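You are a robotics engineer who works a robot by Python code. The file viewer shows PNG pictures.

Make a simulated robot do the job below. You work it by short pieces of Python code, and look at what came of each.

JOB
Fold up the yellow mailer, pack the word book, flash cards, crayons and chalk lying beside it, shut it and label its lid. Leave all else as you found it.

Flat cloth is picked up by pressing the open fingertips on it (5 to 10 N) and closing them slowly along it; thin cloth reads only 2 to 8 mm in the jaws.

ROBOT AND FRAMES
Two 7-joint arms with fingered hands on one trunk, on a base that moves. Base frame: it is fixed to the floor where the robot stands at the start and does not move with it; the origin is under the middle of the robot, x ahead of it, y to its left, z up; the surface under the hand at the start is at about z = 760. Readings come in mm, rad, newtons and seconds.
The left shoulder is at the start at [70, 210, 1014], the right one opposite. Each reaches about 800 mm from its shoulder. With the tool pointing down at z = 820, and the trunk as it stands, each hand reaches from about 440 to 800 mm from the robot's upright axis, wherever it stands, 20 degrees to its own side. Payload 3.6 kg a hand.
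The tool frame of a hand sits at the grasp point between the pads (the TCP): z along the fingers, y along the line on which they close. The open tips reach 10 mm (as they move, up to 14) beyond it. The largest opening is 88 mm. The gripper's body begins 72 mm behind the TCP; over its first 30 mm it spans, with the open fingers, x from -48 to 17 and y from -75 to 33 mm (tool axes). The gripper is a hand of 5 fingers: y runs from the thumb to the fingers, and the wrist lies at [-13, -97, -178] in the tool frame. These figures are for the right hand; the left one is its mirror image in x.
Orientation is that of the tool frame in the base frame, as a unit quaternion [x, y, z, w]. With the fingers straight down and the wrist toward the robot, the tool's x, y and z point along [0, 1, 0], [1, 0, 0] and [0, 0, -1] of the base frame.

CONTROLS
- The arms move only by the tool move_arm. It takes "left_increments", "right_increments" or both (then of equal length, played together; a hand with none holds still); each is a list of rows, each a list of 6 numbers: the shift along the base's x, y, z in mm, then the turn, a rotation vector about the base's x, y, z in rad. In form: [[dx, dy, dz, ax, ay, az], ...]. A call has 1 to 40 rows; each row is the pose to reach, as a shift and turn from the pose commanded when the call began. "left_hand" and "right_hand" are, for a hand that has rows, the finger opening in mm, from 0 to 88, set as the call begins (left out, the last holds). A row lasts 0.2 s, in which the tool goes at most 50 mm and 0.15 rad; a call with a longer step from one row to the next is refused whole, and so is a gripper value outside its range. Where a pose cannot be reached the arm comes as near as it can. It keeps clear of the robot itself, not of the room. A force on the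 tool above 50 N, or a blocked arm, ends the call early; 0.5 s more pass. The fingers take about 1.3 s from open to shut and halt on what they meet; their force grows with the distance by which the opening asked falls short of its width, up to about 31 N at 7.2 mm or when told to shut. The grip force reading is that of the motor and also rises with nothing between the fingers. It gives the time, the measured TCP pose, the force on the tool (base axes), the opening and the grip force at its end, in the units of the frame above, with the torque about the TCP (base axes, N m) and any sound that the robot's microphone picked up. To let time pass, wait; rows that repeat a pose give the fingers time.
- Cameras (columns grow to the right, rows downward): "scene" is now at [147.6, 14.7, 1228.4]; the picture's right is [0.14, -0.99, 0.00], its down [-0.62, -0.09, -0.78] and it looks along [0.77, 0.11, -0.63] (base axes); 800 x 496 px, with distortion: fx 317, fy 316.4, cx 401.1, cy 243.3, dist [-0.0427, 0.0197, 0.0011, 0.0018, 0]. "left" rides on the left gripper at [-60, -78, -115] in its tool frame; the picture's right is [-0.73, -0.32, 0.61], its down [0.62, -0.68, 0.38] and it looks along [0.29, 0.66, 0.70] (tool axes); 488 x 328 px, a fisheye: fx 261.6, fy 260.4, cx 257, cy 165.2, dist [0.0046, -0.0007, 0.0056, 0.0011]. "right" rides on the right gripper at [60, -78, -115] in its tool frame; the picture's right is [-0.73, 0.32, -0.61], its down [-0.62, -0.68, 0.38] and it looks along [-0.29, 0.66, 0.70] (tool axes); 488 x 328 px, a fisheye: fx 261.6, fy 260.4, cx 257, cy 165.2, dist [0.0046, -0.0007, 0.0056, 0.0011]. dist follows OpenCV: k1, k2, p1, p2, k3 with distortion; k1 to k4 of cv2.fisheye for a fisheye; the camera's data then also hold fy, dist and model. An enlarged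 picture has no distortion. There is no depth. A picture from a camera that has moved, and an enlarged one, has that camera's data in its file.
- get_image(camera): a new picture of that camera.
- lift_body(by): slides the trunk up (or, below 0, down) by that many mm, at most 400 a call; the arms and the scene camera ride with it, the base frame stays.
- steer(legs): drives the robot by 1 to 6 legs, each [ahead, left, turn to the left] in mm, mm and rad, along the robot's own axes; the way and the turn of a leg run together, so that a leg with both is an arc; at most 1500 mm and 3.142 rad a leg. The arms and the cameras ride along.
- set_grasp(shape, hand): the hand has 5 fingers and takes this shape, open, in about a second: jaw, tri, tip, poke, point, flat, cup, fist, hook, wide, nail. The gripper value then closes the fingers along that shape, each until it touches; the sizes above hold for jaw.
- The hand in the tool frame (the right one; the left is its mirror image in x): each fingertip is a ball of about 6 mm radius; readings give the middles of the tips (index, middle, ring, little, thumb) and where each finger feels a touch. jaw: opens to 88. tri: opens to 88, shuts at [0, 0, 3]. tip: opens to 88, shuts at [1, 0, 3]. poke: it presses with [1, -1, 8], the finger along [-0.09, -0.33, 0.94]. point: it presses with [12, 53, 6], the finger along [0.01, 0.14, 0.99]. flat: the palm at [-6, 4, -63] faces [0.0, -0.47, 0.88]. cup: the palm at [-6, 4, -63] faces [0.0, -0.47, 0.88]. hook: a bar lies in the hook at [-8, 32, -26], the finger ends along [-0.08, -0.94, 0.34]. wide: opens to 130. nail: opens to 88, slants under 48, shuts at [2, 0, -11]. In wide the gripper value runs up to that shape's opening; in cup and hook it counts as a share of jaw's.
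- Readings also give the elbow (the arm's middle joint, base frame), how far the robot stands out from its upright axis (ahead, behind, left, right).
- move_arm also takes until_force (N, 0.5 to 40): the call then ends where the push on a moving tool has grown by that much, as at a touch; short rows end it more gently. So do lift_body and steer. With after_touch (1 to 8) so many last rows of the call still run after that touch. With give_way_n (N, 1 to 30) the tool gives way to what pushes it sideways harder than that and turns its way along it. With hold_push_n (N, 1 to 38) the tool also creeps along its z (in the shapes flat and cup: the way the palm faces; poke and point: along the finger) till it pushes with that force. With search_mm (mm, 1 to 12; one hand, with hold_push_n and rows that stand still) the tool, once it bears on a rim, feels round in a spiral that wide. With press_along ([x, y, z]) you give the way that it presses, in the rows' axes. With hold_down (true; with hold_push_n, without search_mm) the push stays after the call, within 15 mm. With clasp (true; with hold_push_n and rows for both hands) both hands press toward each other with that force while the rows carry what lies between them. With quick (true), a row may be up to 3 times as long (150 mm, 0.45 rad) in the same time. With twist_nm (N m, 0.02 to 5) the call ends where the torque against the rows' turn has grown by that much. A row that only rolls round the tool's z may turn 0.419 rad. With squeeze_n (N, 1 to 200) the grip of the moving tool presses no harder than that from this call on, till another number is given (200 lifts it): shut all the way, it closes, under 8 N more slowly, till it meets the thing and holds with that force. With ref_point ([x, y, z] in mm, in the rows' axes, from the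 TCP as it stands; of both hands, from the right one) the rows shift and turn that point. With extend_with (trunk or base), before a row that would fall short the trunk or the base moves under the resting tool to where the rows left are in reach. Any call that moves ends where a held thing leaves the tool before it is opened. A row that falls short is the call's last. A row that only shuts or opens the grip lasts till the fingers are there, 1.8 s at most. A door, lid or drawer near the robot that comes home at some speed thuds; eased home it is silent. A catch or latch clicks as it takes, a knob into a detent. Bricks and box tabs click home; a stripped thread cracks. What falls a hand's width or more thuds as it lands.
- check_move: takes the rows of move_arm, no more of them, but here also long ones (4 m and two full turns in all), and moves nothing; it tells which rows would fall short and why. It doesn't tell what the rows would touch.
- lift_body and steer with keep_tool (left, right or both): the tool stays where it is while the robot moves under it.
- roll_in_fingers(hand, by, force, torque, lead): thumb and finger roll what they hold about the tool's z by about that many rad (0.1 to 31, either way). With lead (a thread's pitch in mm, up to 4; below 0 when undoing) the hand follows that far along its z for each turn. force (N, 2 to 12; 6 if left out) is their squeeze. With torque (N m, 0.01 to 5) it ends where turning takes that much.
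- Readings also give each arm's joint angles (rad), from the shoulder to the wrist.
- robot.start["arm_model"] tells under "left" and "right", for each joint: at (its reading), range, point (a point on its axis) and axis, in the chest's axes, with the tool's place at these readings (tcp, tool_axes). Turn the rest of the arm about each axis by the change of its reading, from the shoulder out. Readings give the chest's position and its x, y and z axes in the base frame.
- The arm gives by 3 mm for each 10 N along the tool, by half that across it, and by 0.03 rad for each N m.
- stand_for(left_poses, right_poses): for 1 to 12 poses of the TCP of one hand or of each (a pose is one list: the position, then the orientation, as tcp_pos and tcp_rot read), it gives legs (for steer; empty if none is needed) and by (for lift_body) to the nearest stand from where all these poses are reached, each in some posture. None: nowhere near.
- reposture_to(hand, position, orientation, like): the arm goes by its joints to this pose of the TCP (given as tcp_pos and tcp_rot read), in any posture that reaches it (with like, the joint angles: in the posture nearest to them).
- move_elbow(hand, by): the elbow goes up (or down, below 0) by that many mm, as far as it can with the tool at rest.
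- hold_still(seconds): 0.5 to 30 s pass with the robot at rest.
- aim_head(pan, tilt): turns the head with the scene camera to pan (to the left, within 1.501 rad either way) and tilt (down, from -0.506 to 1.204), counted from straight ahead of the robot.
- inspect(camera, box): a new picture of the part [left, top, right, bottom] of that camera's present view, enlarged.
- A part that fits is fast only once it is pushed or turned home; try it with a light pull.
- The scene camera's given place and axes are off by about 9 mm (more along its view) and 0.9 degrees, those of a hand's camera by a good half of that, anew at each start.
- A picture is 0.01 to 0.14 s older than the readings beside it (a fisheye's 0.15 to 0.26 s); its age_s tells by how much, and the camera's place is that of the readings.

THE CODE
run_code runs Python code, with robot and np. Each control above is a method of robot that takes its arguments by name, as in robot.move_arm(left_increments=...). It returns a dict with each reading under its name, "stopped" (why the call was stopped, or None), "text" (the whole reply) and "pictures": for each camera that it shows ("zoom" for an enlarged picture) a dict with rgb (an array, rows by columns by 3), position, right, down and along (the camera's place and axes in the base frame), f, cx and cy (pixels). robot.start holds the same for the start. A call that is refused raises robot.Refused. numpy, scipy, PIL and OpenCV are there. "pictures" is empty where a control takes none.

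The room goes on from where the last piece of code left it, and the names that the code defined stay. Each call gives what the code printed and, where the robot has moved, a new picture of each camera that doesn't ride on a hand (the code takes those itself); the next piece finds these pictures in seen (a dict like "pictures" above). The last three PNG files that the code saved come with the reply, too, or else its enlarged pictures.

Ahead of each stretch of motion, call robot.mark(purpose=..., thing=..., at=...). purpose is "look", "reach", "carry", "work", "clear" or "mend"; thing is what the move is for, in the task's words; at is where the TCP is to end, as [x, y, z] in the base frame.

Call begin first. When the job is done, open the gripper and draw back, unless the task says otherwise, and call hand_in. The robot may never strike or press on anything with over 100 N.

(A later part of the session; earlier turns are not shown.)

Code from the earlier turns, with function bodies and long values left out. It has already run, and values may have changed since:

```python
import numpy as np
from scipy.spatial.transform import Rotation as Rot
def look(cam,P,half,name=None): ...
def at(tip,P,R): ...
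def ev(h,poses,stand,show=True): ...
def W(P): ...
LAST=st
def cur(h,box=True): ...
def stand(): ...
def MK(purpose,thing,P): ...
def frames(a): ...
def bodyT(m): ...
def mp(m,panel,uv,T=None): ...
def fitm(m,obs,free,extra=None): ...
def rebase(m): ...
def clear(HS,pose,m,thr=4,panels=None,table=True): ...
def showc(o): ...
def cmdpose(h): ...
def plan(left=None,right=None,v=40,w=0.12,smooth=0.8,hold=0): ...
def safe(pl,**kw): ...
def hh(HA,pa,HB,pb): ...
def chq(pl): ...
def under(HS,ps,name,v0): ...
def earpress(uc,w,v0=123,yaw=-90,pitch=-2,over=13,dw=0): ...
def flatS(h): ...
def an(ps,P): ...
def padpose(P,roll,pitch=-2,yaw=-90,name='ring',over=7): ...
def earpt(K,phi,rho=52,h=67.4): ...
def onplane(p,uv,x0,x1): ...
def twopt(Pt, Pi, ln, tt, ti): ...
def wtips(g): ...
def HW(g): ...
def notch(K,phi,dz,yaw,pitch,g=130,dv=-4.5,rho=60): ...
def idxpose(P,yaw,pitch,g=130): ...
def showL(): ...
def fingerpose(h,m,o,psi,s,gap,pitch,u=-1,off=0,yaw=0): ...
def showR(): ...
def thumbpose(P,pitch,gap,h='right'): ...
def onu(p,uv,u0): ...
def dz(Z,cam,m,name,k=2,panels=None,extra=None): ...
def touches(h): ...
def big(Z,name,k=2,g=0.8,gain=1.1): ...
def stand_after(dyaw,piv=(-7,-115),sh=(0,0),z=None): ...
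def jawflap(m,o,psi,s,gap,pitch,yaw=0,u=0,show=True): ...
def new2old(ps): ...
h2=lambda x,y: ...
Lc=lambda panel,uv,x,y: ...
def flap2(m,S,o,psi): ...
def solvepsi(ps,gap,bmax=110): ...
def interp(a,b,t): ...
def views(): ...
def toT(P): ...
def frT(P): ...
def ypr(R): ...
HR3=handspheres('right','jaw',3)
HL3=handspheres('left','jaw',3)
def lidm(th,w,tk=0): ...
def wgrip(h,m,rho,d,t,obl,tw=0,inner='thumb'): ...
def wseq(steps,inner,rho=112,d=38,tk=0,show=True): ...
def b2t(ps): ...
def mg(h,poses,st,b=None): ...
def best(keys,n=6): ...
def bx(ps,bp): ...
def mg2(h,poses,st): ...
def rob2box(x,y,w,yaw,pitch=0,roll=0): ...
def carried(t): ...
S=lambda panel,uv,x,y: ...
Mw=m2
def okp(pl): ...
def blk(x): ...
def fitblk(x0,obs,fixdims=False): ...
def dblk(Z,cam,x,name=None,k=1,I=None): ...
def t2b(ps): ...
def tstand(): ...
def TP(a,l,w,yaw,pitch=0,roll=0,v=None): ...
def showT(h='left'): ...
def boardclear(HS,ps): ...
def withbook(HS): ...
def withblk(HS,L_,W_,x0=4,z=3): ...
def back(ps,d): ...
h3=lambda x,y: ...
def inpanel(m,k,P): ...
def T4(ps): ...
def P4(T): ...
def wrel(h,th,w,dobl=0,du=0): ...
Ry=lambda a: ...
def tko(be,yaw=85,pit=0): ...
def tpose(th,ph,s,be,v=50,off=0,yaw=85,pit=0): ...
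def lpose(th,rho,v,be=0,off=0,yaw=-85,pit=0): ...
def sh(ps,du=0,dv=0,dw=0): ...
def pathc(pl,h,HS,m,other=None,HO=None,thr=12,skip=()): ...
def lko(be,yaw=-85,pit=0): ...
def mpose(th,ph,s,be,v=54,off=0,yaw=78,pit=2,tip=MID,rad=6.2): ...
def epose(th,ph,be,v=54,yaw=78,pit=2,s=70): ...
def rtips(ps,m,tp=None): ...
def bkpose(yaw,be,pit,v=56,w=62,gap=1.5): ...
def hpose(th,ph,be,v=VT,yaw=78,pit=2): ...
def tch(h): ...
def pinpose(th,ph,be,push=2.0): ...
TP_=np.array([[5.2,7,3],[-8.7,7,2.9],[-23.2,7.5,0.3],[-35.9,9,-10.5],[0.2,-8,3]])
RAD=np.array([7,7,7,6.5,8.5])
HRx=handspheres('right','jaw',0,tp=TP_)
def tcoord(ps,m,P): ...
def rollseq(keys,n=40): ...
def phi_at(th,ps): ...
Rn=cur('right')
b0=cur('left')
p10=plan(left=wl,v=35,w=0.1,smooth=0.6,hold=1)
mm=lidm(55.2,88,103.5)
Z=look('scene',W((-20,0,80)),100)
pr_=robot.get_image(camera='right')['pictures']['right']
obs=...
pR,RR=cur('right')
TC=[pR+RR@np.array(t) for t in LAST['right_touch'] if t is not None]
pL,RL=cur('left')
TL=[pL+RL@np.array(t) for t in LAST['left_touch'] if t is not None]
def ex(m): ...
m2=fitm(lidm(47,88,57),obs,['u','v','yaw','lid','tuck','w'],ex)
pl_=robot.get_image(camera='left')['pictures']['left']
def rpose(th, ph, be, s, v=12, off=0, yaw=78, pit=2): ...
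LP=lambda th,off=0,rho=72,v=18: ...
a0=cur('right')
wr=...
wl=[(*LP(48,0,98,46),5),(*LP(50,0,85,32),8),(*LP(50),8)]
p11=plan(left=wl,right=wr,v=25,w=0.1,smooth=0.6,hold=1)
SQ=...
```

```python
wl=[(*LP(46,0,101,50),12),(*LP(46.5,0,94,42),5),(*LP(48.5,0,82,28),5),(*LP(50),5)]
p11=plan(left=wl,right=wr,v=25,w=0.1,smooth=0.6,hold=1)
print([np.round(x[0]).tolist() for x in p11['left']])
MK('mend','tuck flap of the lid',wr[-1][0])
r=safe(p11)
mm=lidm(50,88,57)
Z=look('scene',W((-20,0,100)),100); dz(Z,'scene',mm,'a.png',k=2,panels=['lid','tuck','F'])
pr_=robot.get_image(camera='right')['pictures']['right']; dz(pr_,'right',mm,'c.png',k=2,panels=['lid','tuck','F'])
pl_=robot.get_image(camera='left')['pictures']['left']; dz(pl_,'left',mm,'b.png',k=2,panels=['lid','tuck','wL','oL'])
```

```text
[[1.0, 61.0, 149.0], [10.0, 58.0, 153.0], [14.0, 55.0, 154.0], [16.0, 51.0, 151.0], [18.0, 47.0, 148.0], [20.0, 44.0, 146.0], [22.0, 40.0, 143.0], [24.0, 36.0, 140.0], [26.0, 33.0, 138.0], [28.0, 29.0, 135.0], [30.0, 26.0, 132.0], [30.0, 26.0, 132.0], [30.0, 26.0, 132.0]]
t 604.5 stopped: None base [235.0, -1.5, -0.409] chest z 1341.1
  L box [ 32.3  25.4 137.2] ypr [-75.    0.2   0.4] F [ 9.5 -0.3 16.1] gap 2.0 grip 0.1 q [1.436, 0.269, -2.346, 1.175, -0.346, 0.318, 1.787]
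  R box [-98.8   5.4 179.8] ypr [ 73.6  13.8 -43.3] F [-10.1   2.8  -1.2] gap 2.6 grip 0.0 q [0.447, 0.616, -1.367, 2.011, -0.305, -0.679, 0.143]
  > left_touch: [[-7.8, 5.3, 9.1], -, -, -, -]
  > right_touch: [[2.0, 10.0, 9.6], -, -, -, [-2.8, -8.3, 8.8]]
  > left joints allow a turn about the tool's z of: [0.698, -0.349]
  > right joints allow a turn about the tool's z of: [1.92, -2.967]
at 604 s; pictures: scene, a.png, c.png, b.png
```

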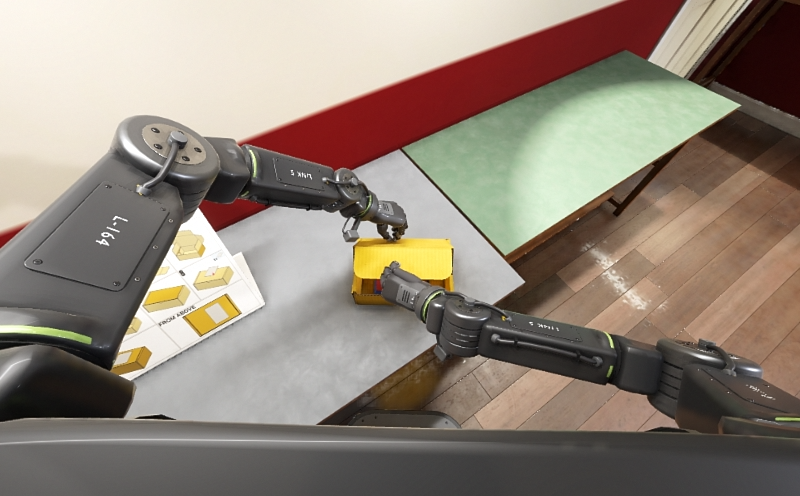

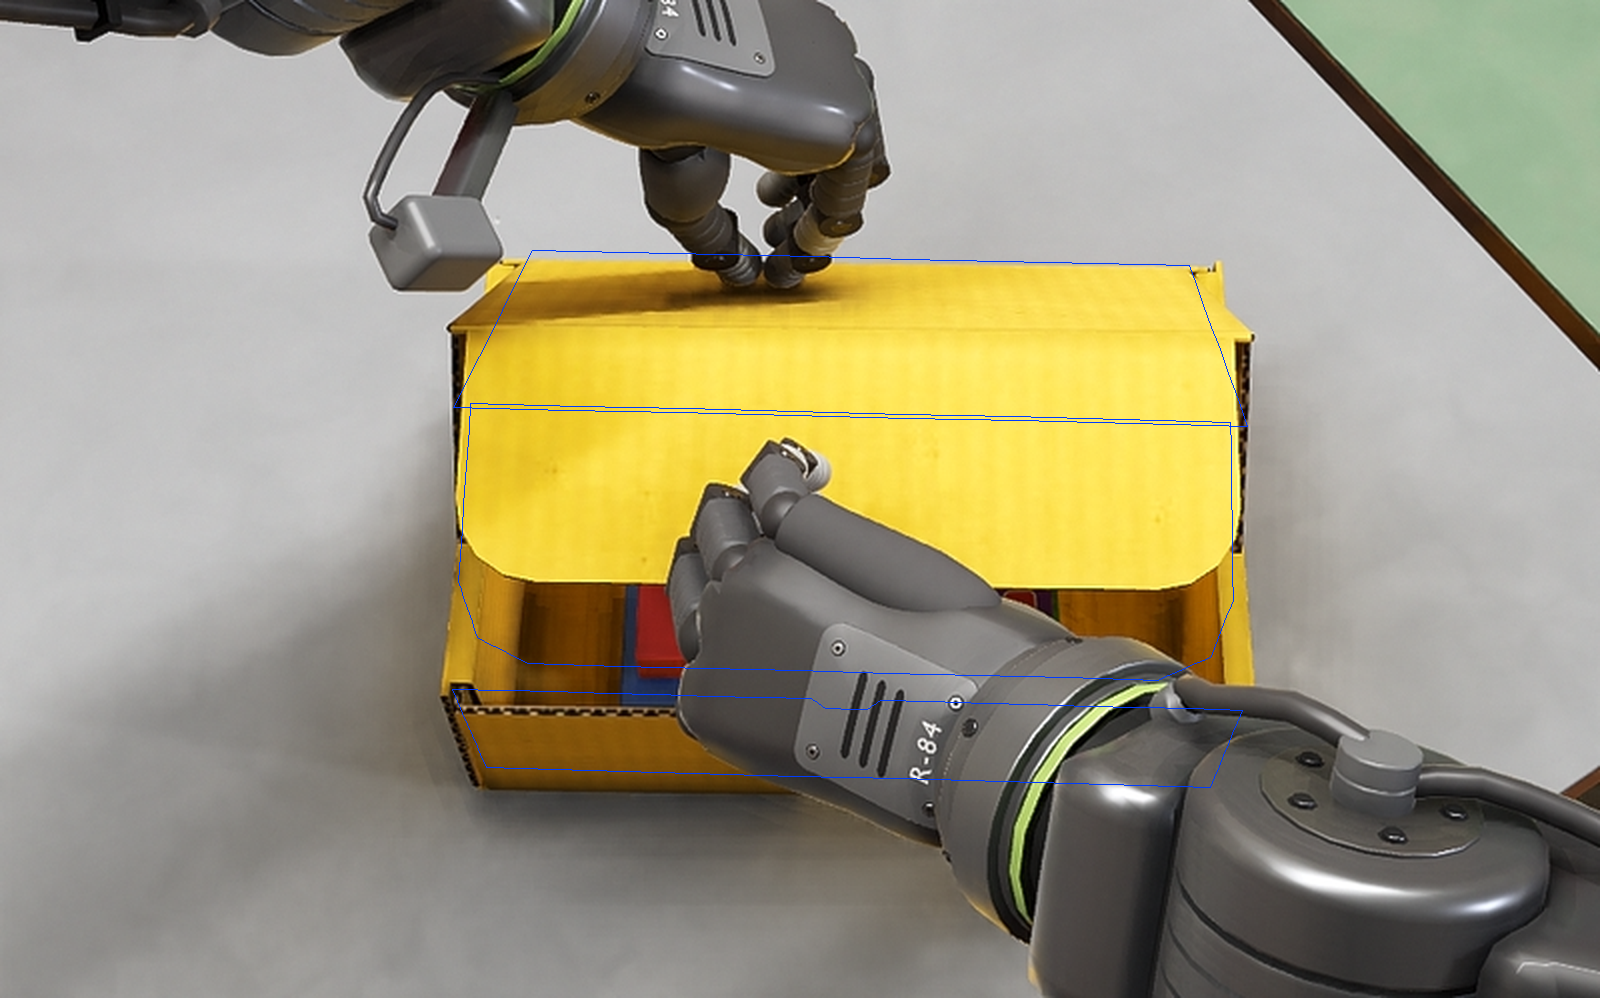

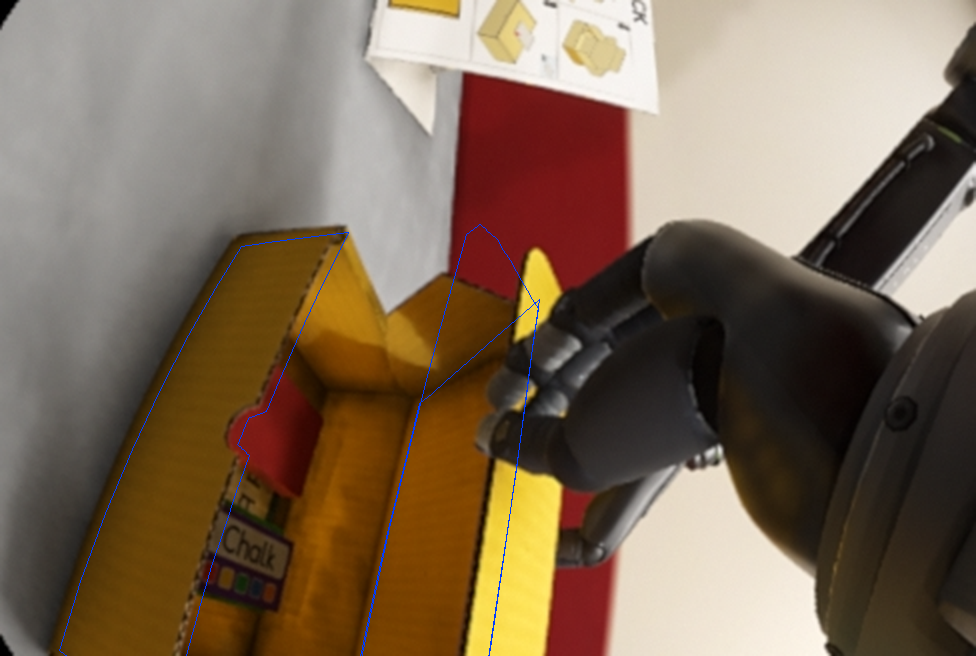

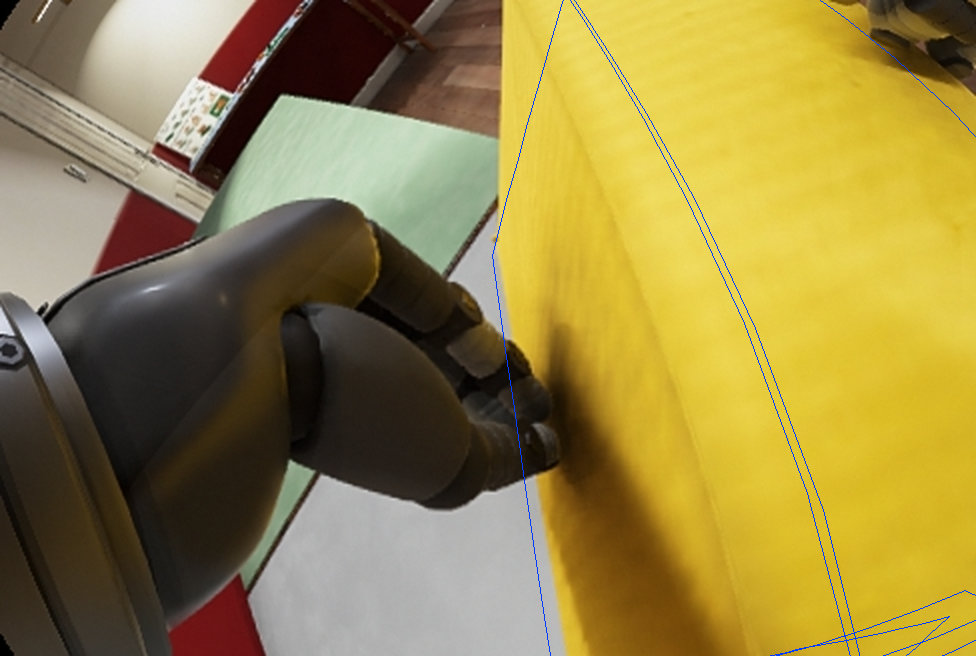

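```python
obs=[('scene',Z,'lid',(301.5,107.5,-2),h2(447,328)),('scene',Z,'lid',(301.5,-107.5,-2),h2(1254,337)),
('scene',Z,'tuck',(371.5,-83,-2.5),h2(1162,589)),('scene',Z,'tuck',(371.5,83,-2.5),h2(530,581)),
('scene',Z,'oR',(78,-194,-3),h2(1222,263)),('scene',Z,'oL',(-78,194,-3),h2(441,696)),
('scene',Z,'base',(-78,118,-3),h2(478,787)),('right',pr_,'base',(-78,118,-3),h2(237,237)),('right',pr_,'wL',(272.5,173.5,0),h2(446,275)),('right',pr_,'F',(-151.5,116,-1.5),h2(342,230))]
def touchfit(m0,obs,edge=False,free=('u','v','yaw','lid','tuck','w')):
    pR,RR=cur('right'); TC=[pR+RR@np.array(t) for t in (LAST.get('right_touch') or []) if t is not None]
    pL,RL=cur('left'); TL=[pL+RL@np.array(t) for t in (LAST.get('left_touch') or []) if t is not None]
    def ex(m):
        o=[]
        if TC:
            Y=inpanel(m,'tuck',TC)-[301.5,0,-3]; o+=list(Y[:,2])
            if edge: o+=list((Y[:,0]-70)*0.7)
        if TL: o+=list((inpanel(m,'lid',TL)[:,2]+3)*0.7)
        return np.array(o)
    m=fitm(m0,obs,list(free),ex)
    if TC: print('R',np.round(inpanel(m,'tuck',TC)-[301.5,0,-3],1).tolist())
    if TL: print('L',np.round(inpanel(m,'lid',TL)-[151.7,0,-3],1).tolist())
    print('tip',np.round(inpanel(m,'base',mp(m,'tuck',[(371.5,0,-3)])),1)); return m
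m2=touchfit(lidm(41,88,57),obs,True)
dz(Z,'scene',m2,'a.png',k=2,panels=['lid','tuck','F']); dz(pr_,'right',m2,'c.png',k=2,panels=['lid','tuck','F','wL'])
Mw.update({k:m2[k] for k in('u','v','yaw','lid','tuck','w')}); rebase(Mw)
print(np.round(cur('right')[0],1),np.round(cmdpose('right')[0],1),np.round(cur('left')[0],1),np.round(cmdpose('left')[0],1))
```

```text
{'u': -2.2, 'v': 0.4, 'yaw': 0.6, 'lid': 40.5, 'tuck': 62.5, 'w': 0.7} res mm [ 0.8 -1.2 -0.6 -0.4  1.2  0.8 -1.4  0.1  0.6 -0.6 -0.3 -1.3  0.5  0.6 -1.4 -0.5 -1.5  0.3  0.3 -2.3  0.2 -0.3  0.2 -0.2  2. ]
R [[70.2, 16.5, 0.2], [69.6, -2.4, -0.3]]
L [[71.8, 17.6, 2.8]]
tip [[-89.7   0.  173. ]]
{'c': array([ 701.73, -197.21,  761.8 ]), 'yaw': np.float64(-0.41620943489581647)} stand [-499.9   -9.3    0.1  579.3]
[-96.5   6.  179.8] [-91.1   4.5 179.6] [ 34.8  24.7 137.2] [ 32.5  24.9 131.9]
at 604 s; pictures: a.png, c.png
```

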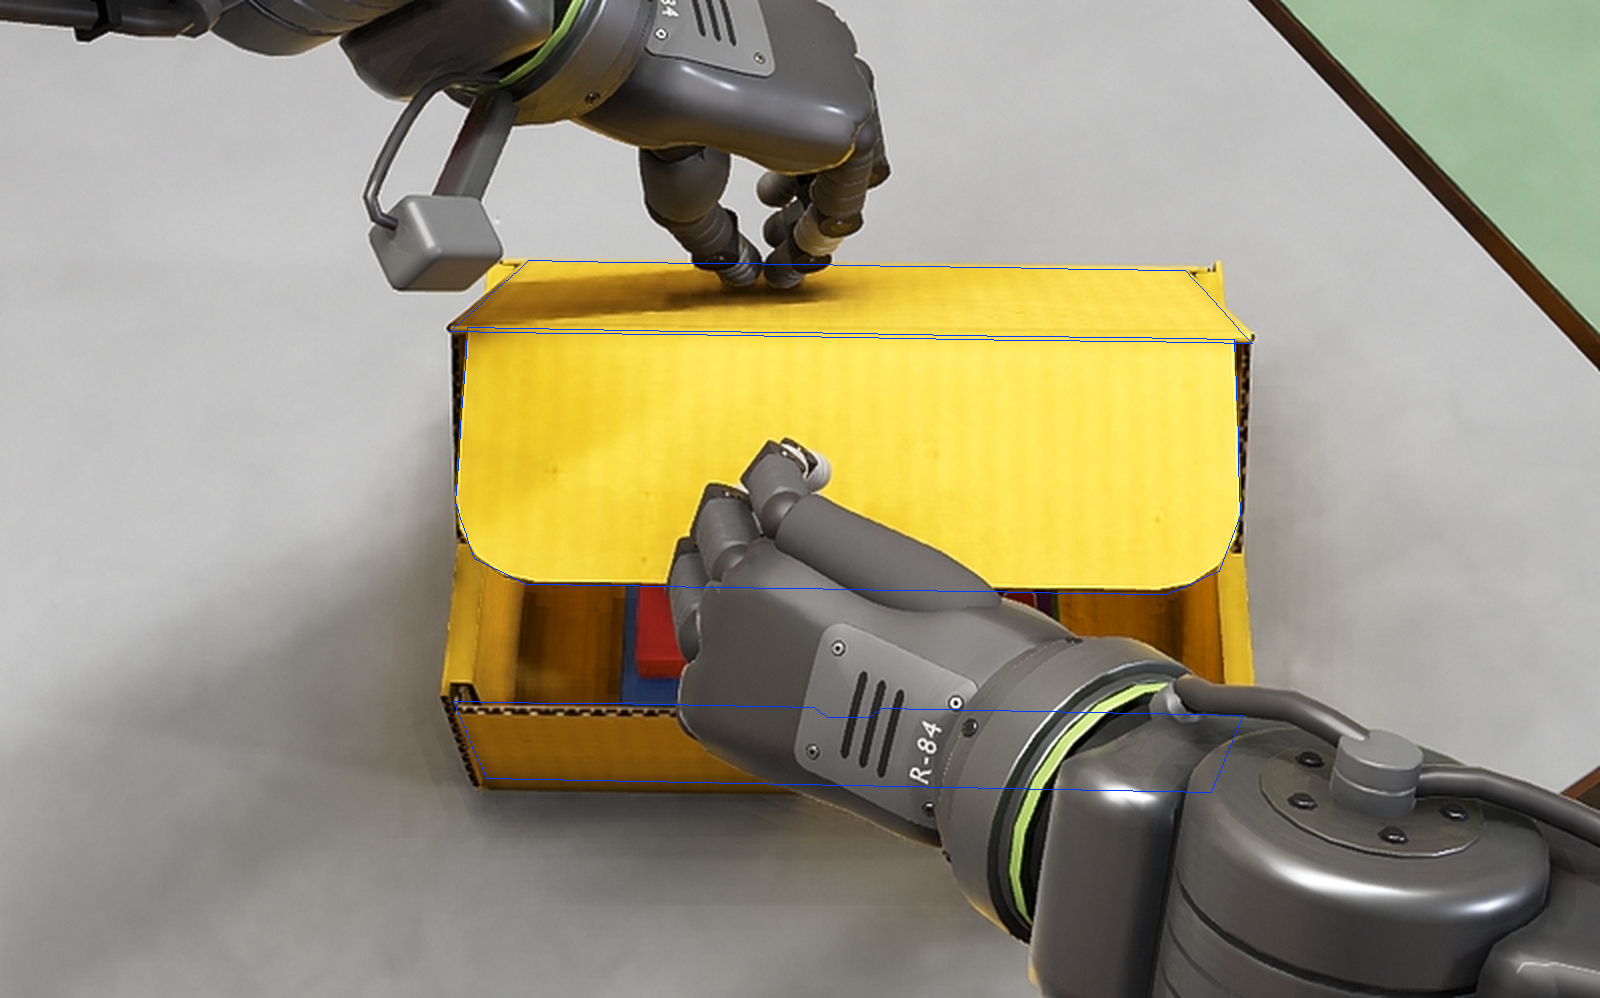

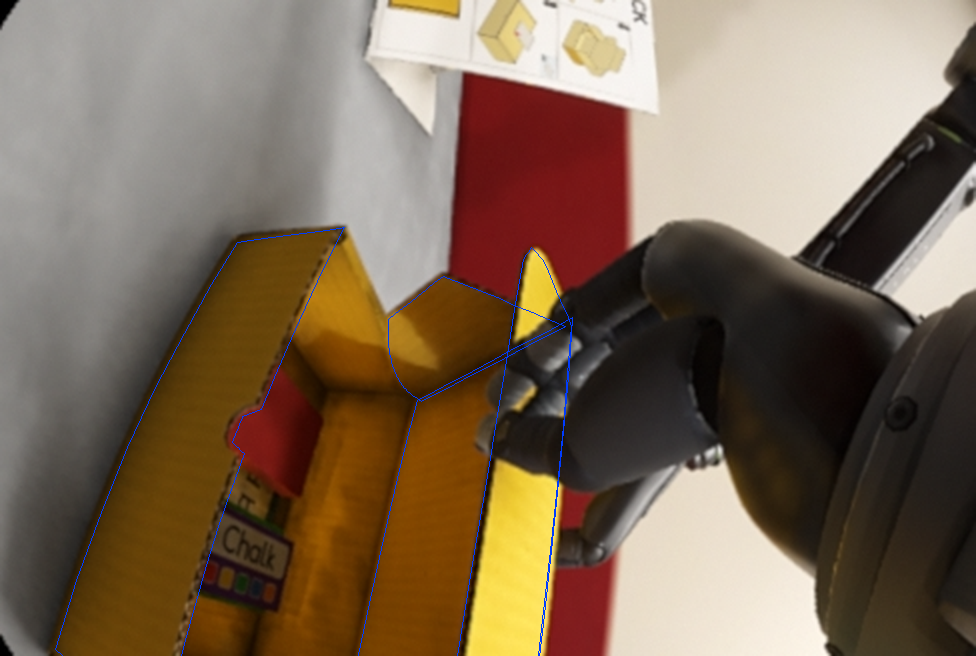

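```python
pR,R44=cur('right'); PIN=np.array([-0.4,0.8,9.3]); y=(inpanel(Mw,'tuck',pR+R44@PIN)-[301.5,0,-3])[0]; print(np.round(y,1),np.round(LP(40.5)[0],1))
R44=tko(44,78,2)
def pin2(th,ph,be,s=69.5,push=1.0,v=8):
    return at(PIN,mp(lidm(th,88,ph),'tuck',[(301.5+s,v,-3+push)])[0],tko(be,78,2))
SQ=[(41.5,68,47,70),(43,77,51,69.5),(45.5,88,56,69),(48,97,60,67),(50.5,104,63,63)]
wr=[sh(pin2(*s),2) for s in SQ]; wl=[LP(s[0],-1.0) for s in SQ]
for s,a in zip(SQ,wr): print(s,np.round(a[0]),np.round(tcoord(a,lidm(s[0],88,s[1]),TP_)[:,[0,2]]).tolist())
def sync(ws,n):
    # same number of rows per waypoint for both hands
    out={}
    for h,wp in ws.items():
        st=cmdpose(h); L_=[]; pa,Ra=st
        for (pb,Rb),k in zip(wp,n):
            rv=Rot.from_matrix(Rb@Ra.T).as_rotvec()
            for t in np.arange(1,k+1)/k: L_.append((pa+(pb-pa)*t,Rot.from_rotvec(rv*t).as_matrix()@Ra))
            pa,Ra=pb,Rb
        out[h]=L_
    return out
p12=sync({'left':wl+wl[-1:],'right':wr+wr[-1:]},[2,2,2,2,2,2])
MK('work','tuck flap of the lid',wr[-1][0])
r=safe(p12)
mm=lidm(50.5,88,104)
Z=look('scene',W((-20,0,100)),100); dz(Z,'scene',mm,'a.png',k=2,panels=['lid','tuck','F'])
pr_=robot.get_image(camera='right')['pictures']['right']; dz(pr_,'right',mm,'c.png',k=2,panels=['lid','tuck','F','wL'])
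```

```text
[69.9  7.   0.1] [ 39.4  25.6 138.2]
(41.5, 68, 47, 70) [-94.   7. 169.] [[75.0, -2.0], [63.0, -9.0], [51.0, -17.0], [45.0, -33.0], [73.0, -3.0]]
(43, 77, 51, 69.5) [-92.   7. 155.] [[74.0, -3.0], [61.0, -8.0], [49.0, -15.0], [41.0, -30.0], [72.0, -3.0]]
(45.5, 88, 56, 69) [-87.   7. 137.] [[73.0, -3.0], [60.0, -6.0], [46.0, -12.0], [36.0, -25.0], [71.0, -3.0]]
(48, 97, 60, 67) [-80.   7. 124.] [[71.0, -3.0], [57.0, -5.0], [43.0, -9.0], [31.0, -20.0], [69.0, -3.0]]
(50.5, 104, 63, 63) [-73.   7. 116.] [[66.0, -4.0], [53.0, -4.0], [38.0, -6.0], [25.0, -16.0], [64.0, -3.0]]
t 607.5 stopped: None base [235.0, -1.6, -0.409] chest z 1340.4
  L box [ 30.3  24.9 130.7] ypr [-75.9  -0.    0.2] F [ 4.  -2.1  2.8] gap 2.2 grip 0.0 q [1.424, 0.272, -2.349, 1.185, -0.349, 0.304, 1.78]
  R box [-75.    4.7 113.9] ypr [ 65.8  23.2 -60.5] F [-2.7 -1.1 -0.1] gap 2.9 grip 0.0 q [0.086, 0.422, -1.049, 1.623, -1.312, -0.305, 0.569]
  > left_mean force: [2.74, -4.22, 4.57]
  > left_touch: [[-7.9, 6.8, 9.7], -, -, -, -]
  > right_mean force: [-2.65, 1.31, -0.31]
  > right_touch: [-, [-13.2, 3.5, 8.6], -, -, -]
  > left joints allow a turn about the tool's z of: [0.698, -0.349]
  > right joints allow a turn about the tool's z of: [0.0, 0.0]
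at 608 s; pictures: scene, a.png, c.png
```

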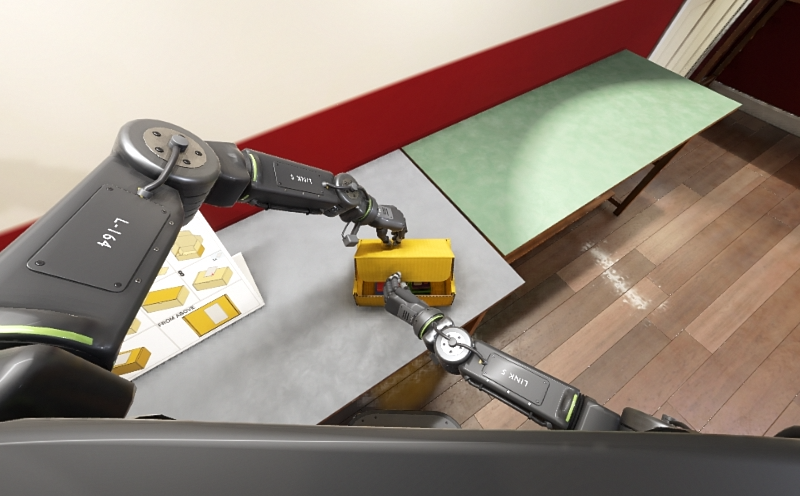

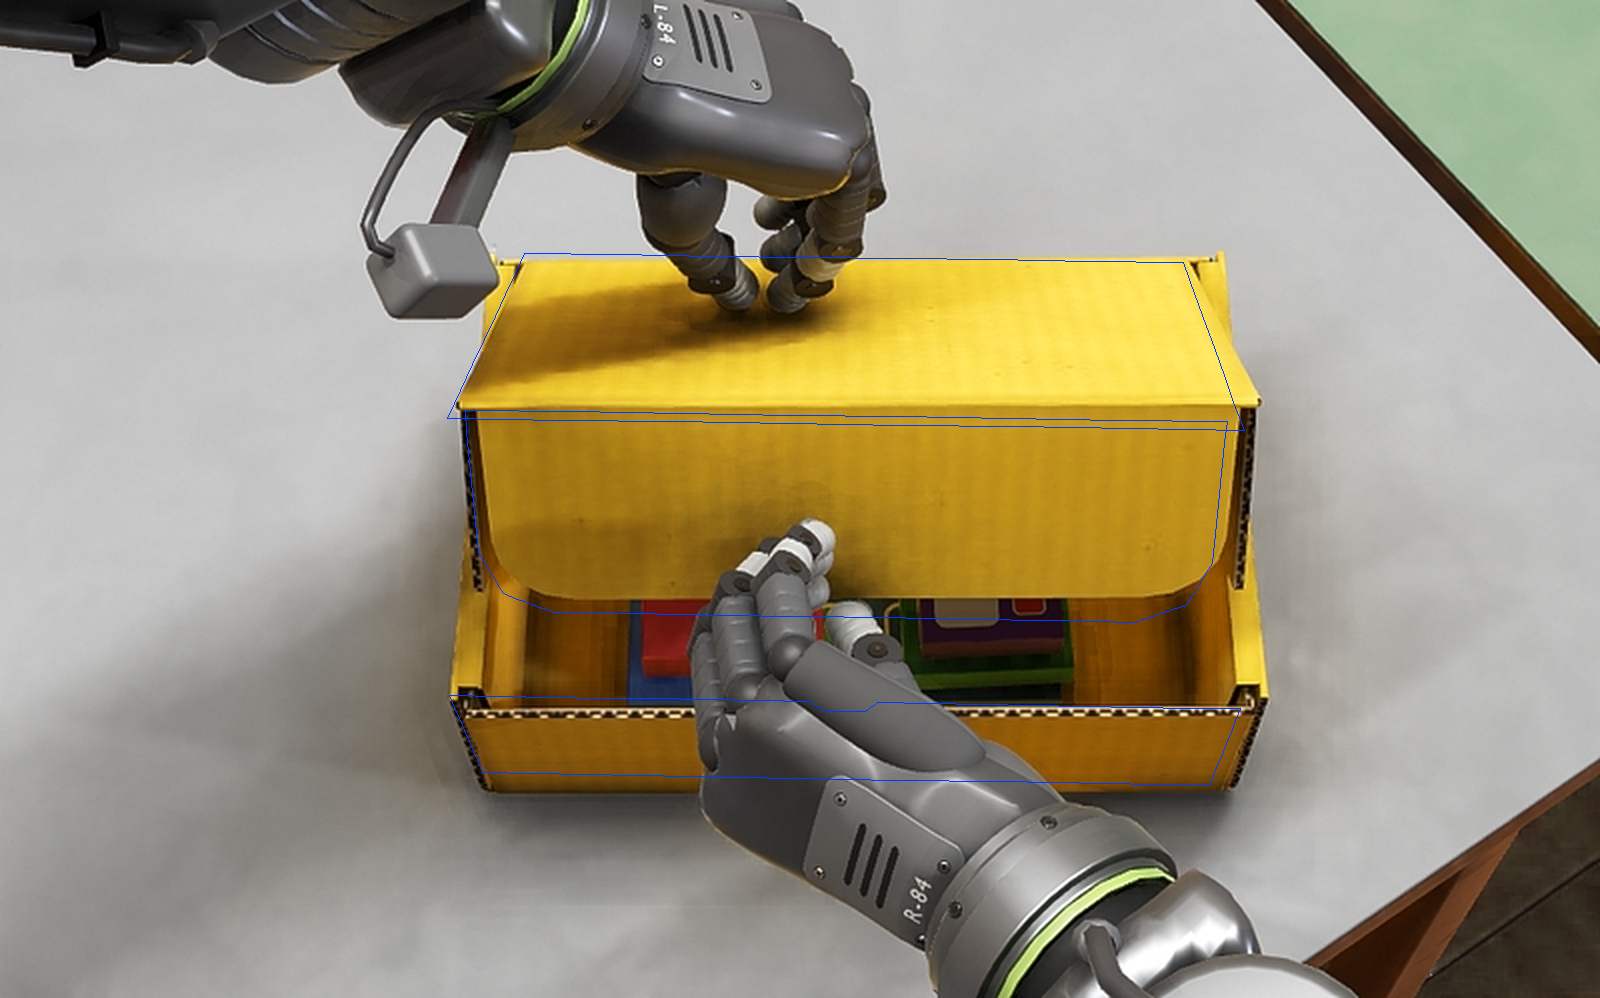

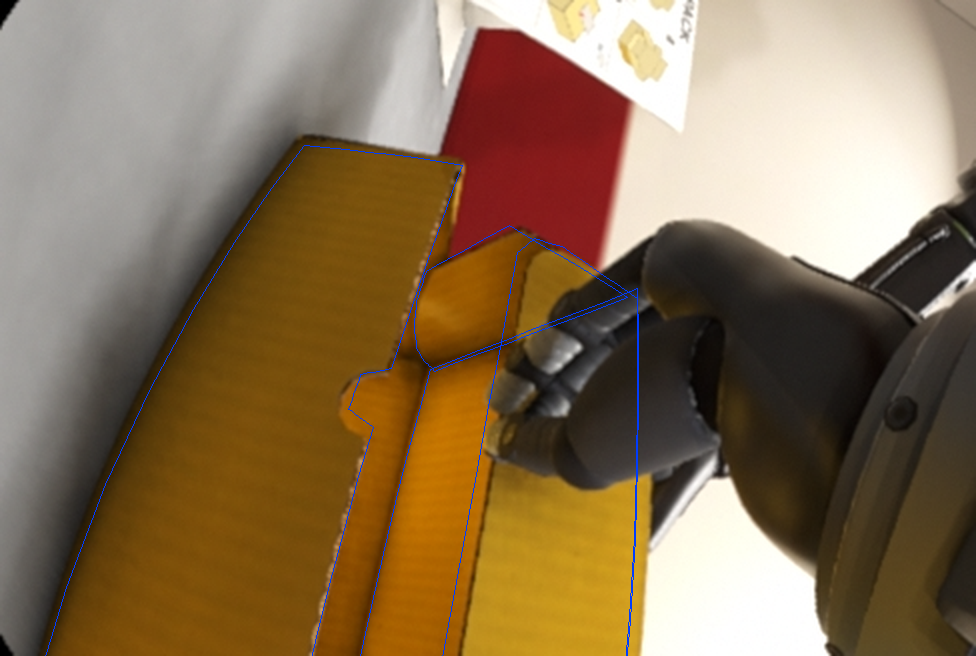

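```python
obs=[('scene',Z,'lid',(301.5,107.5,-2),h2(457,405)),('scene',Z,'lid',(301.5,-107.5,-2),h2(1261,402)),
('scene',Z,'tuck',(371.5,-83,-2.5),h2(1150,597)),('scene',Z,'tuck',(371.5,83,-2.5),h2(568,598)),
('scene',Z,'oR',(78,-194,-3),h2(1224,252)),('scene',Z,'oL',(-78,194,-3),h2(449,700)),('scene',Z,'oR',(-78,-194,-3),h2(1269,697)),
('scene',Z,'base',(-78,118,-3),h2(486,790)),('scene',Z,'base',(-78,-118,-3),h2(1234,788)),('right',pr_,'base',(-78,118,-3),h2(300,137)),('right',pr_,'wL',(272.5,173.5,0),h2(517,229)),('right',pr_,'F',(-151.5,116,-1.5),h2(462,160))]
m2=touchfit(lidm(50,88,104),obs)
Mw.update({k:m2[k] for k in('u','v','yaw','lid','tuck','w')}); rebase(Mw)
a0=cur('right'); print(np.round(a0[0],1),np.round(cmdpose('right')[0],1),np.round(cur('left')[0],1),np.round(cmdpose('left')[0],1),np.round(LP(Mw['lid'])[0],1))
print(np.round(tcoord(a0,Mw,TP_)[:,[0,2]]).tolist())
SQ=[(52,104,66,62),(55,104,69,56),(58,104,71,51),(61,104,73,45),(64,103,74,38),(67,102,75,31),(70,100,75,24)]
for s in SQ:
    a=rpose(*s,v=14); m=lidm(s[0],88,s[1]); print(s,np.round(a[0]),'tip',np.round(mp(m,'tuck',[(371.5,0,-3)])[0][[0,2]]),showc(clear(HRx,a,m,14,panels=['F','lid'])),hh(HRx,a,HL3,LP(s[0]))[0])
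dz(Z,'scene',Mw,'a.png',k=2,panels=['lid','tuck','F']); dz(pr_,'right',Mw,'c.png',k=2,panels=['lid','tuck','F','wL'])
```

```text
{'u': -1.3, 'v': -2.9, 'yaw': 1.2, 'lid': 48.7, 'tuck': 109.6, 'w': 1.5} res mm [ 0.4  0.  -0.6  0.1  0.1  0.6 -0.2  0.8  0.4 -0.9  0.1 -0.9  0.  -0.6  0.9  1.  -1.4  1.2 -0.6 -0.6  1.1  0.3  0.4  0.5 -1.2  0.2]
R [[56.6, 9.9, -1.2]]
L [[68.0, 18.8, 0.2]]
tip [[-63.5  -0.  107.8]]
{'c': array([ 699.38, -199.38,  761.8 ]), 'yaw': np.float64(-0.3952804692605609)} stand [-496.9    2.5   -1.1  578.6]
[-73.6   9.2 113.9] [-71.9  11.4 116.5] [ 32.1  27.2 130.7] [ 30.8  27.9 129.6] [ 31.2  25.6 132.7]
[[73.0, -8.0], [60.0, -7.0], [45.0, -8.0], [32.0, -18.0], [72.0, -8.0]]
(52, 104, 66, 62) [-78.   6. 119.] tip [-72. 104.]  81
(55, 104, 69, 56) [-78.   6. 117.] tip [-73.  96.]  80
(58, 104, 71, 51) [-78.   6. 113.] tip [-74.  88.]  78
(61, 104, 73, 45) [-78.   6. 111.] tip [-74.  80.] ring_tip/lid:12.5 77
(64, 103, 74, 38) [-79.   6. 110.] tip [-75.  73.] ring_tip/lid:7 ring/lid:11.6 76
(67, 102, 75, 31) [-80.   6. 109.] tip [-76.  65.] ring_tip/lid:3.3 ring/lid:9.3 middle_tip/lid:11.5 middle/lid:13.4 75
(70, 100, 75, 24) [-81.   6. 109.] tip [-78.  58.] ring_tip/lid:3.1 middle_tip/lid:5.7 middle/lid:9 ring/lid:9.8 75
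at 608 s; pictures: a.png, c.png
```

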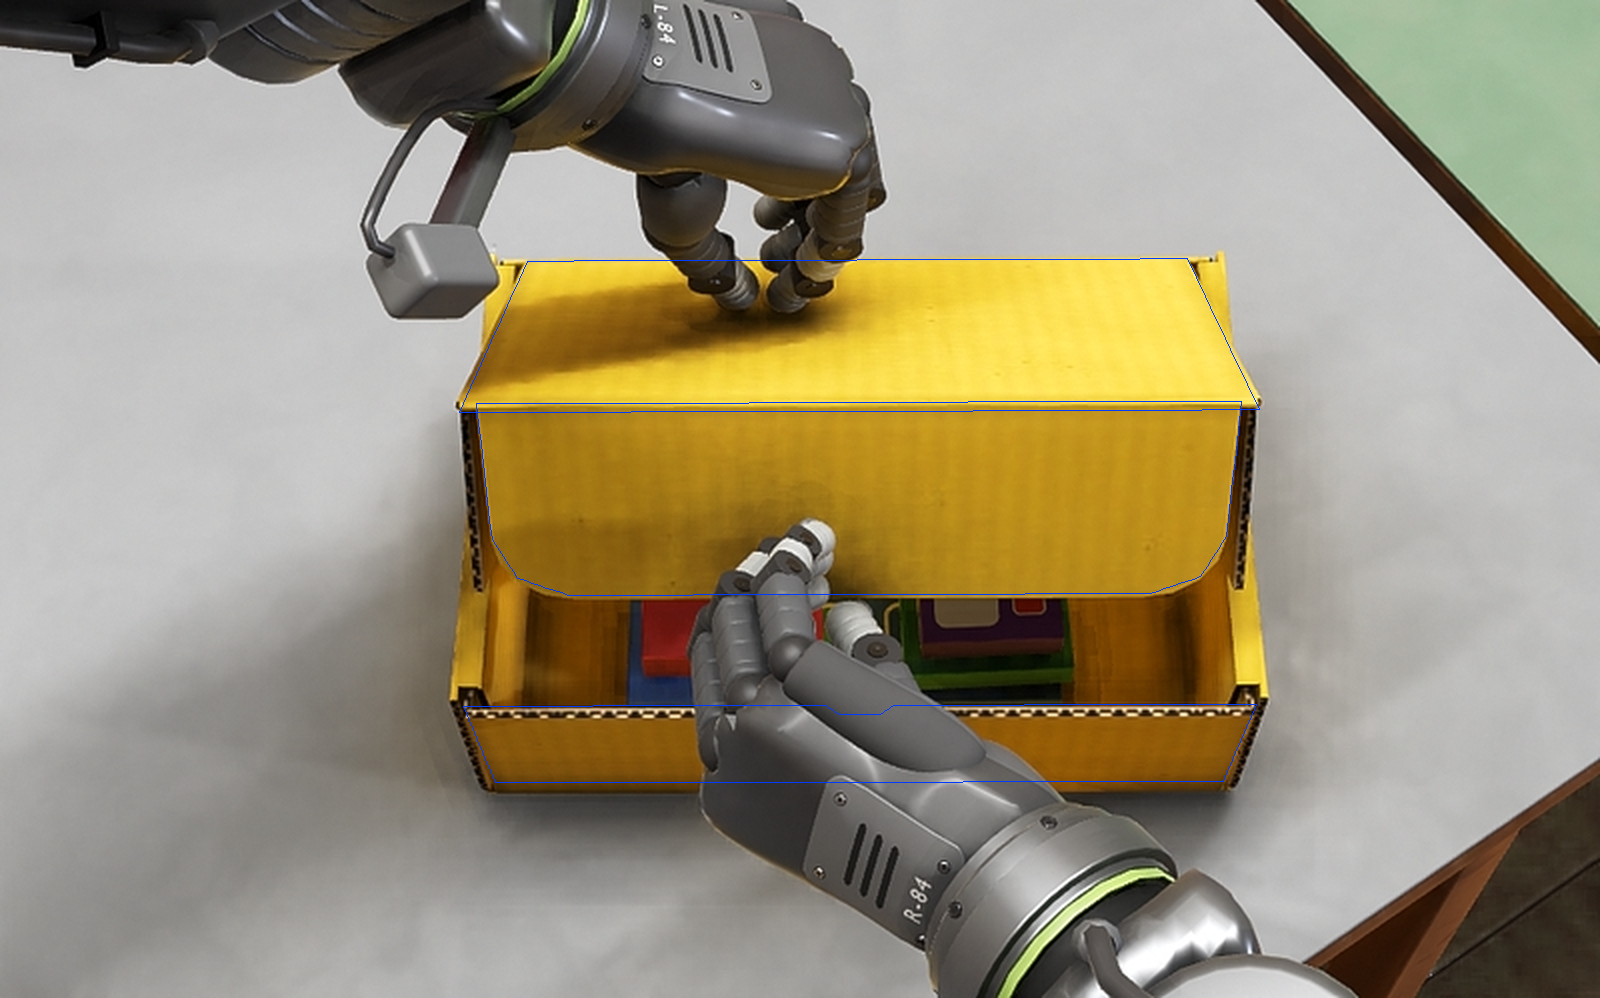

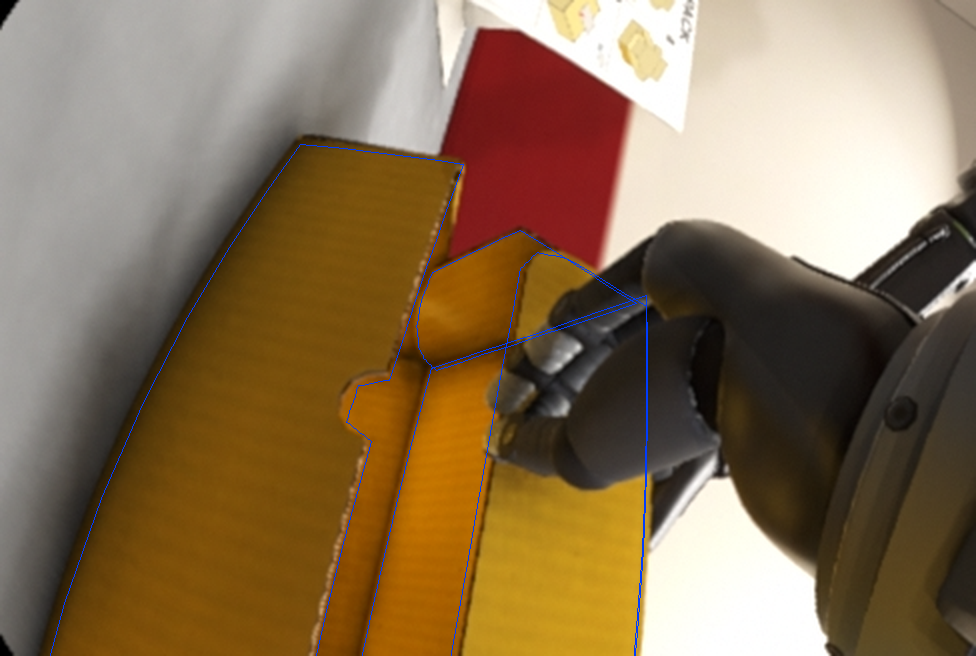

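```python
LP=lambda th,off=0,rho=69,v=19.5:lpose(th,rho,v,0,off+1.2,-76,0)
SQ=[(52,108,66,70),(55.5,106.5,69,65),(59.5,105.5,72,58)]
wr=[sh(rpose(*s,v=18),1.5,0,1) for s in SQ]; wl=[LP(s[0],-3) for s in SQ]
print([np.round(a[0]).tolist() for a in wr],[np.round(a[0]).tolist() for a in wl])
p13=sync({'left':wl+wl[-1:],'right':wr+wr[-1:]},[2,2,2,2])
MK('work','lid of the mailer',wl[-1][0])
r=safe(p13)
mm=lidm(59.5,88,105.5)
Z=look('scene',W((-20,0,100)),100); dz(Z,'scene',mm,'a.png',k=2,panels=['lid','tuck','F'])
pr_=robot.get_image(camera='right')['pictures']['right']; dz(pr_,'right',mm,'c.png',k=2,panels=['lid','tuck','F','wL'])
pl_=robot.get_image(camera='left')['pictures']['left']; dz(pl_,'left',mm,'b.png',k=2,panels=['lid','tuck','wL','oL'])
```

```text
[[-75.0, 10.0, 110.0], [-77.0, 10.0, 107.0], [-78.0, 10.0, 103.0]] [[29.0, 27.0, 126.0], [26.0, 27.0, 122.0], [23.0, 27.0, 119.0]]
t 609.8 stopped: None base [235.0, -1.5, -0.409] chest z 1340.6
  L box [ 23.4  28.9 121.5] ypr [-76.    0.1   0.2] F [2.3 2.5 6. ] gap 1.7 grip 0.0 q [1.407, 0.276, -2.358, 1.208, -0.347, 0.255, 1.784]
  R box [-82.    9.3 100.9] ypr [ 56.3  33.9 -68.6] F [-3.6  0.6 -0.4] gap 2.9 grip 0.0 q [0.143, 0.422, -1.192, 1.47, -1.885, -0.483, 1.091]
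  > left_mean force: [3.59, -0.31, 5.59]
  > left_touch: [[-7.5, 5.9, 9.7], -, -, -, [-1.7, -9.6, 9.9]]
  > right_mean force: [-2.8, 1.41, -0.56]
  > right_touch: [-, [-11.1, 5.9, 9.9], -, -, -]
  > left joints allow a turn about the tool's z of: [0.873, -0.349]
  > right joints allow a turn about the tool's z of: [1.571, -0.175]
at 610 s; pictures: scene, a.png, c.png, b.png
```

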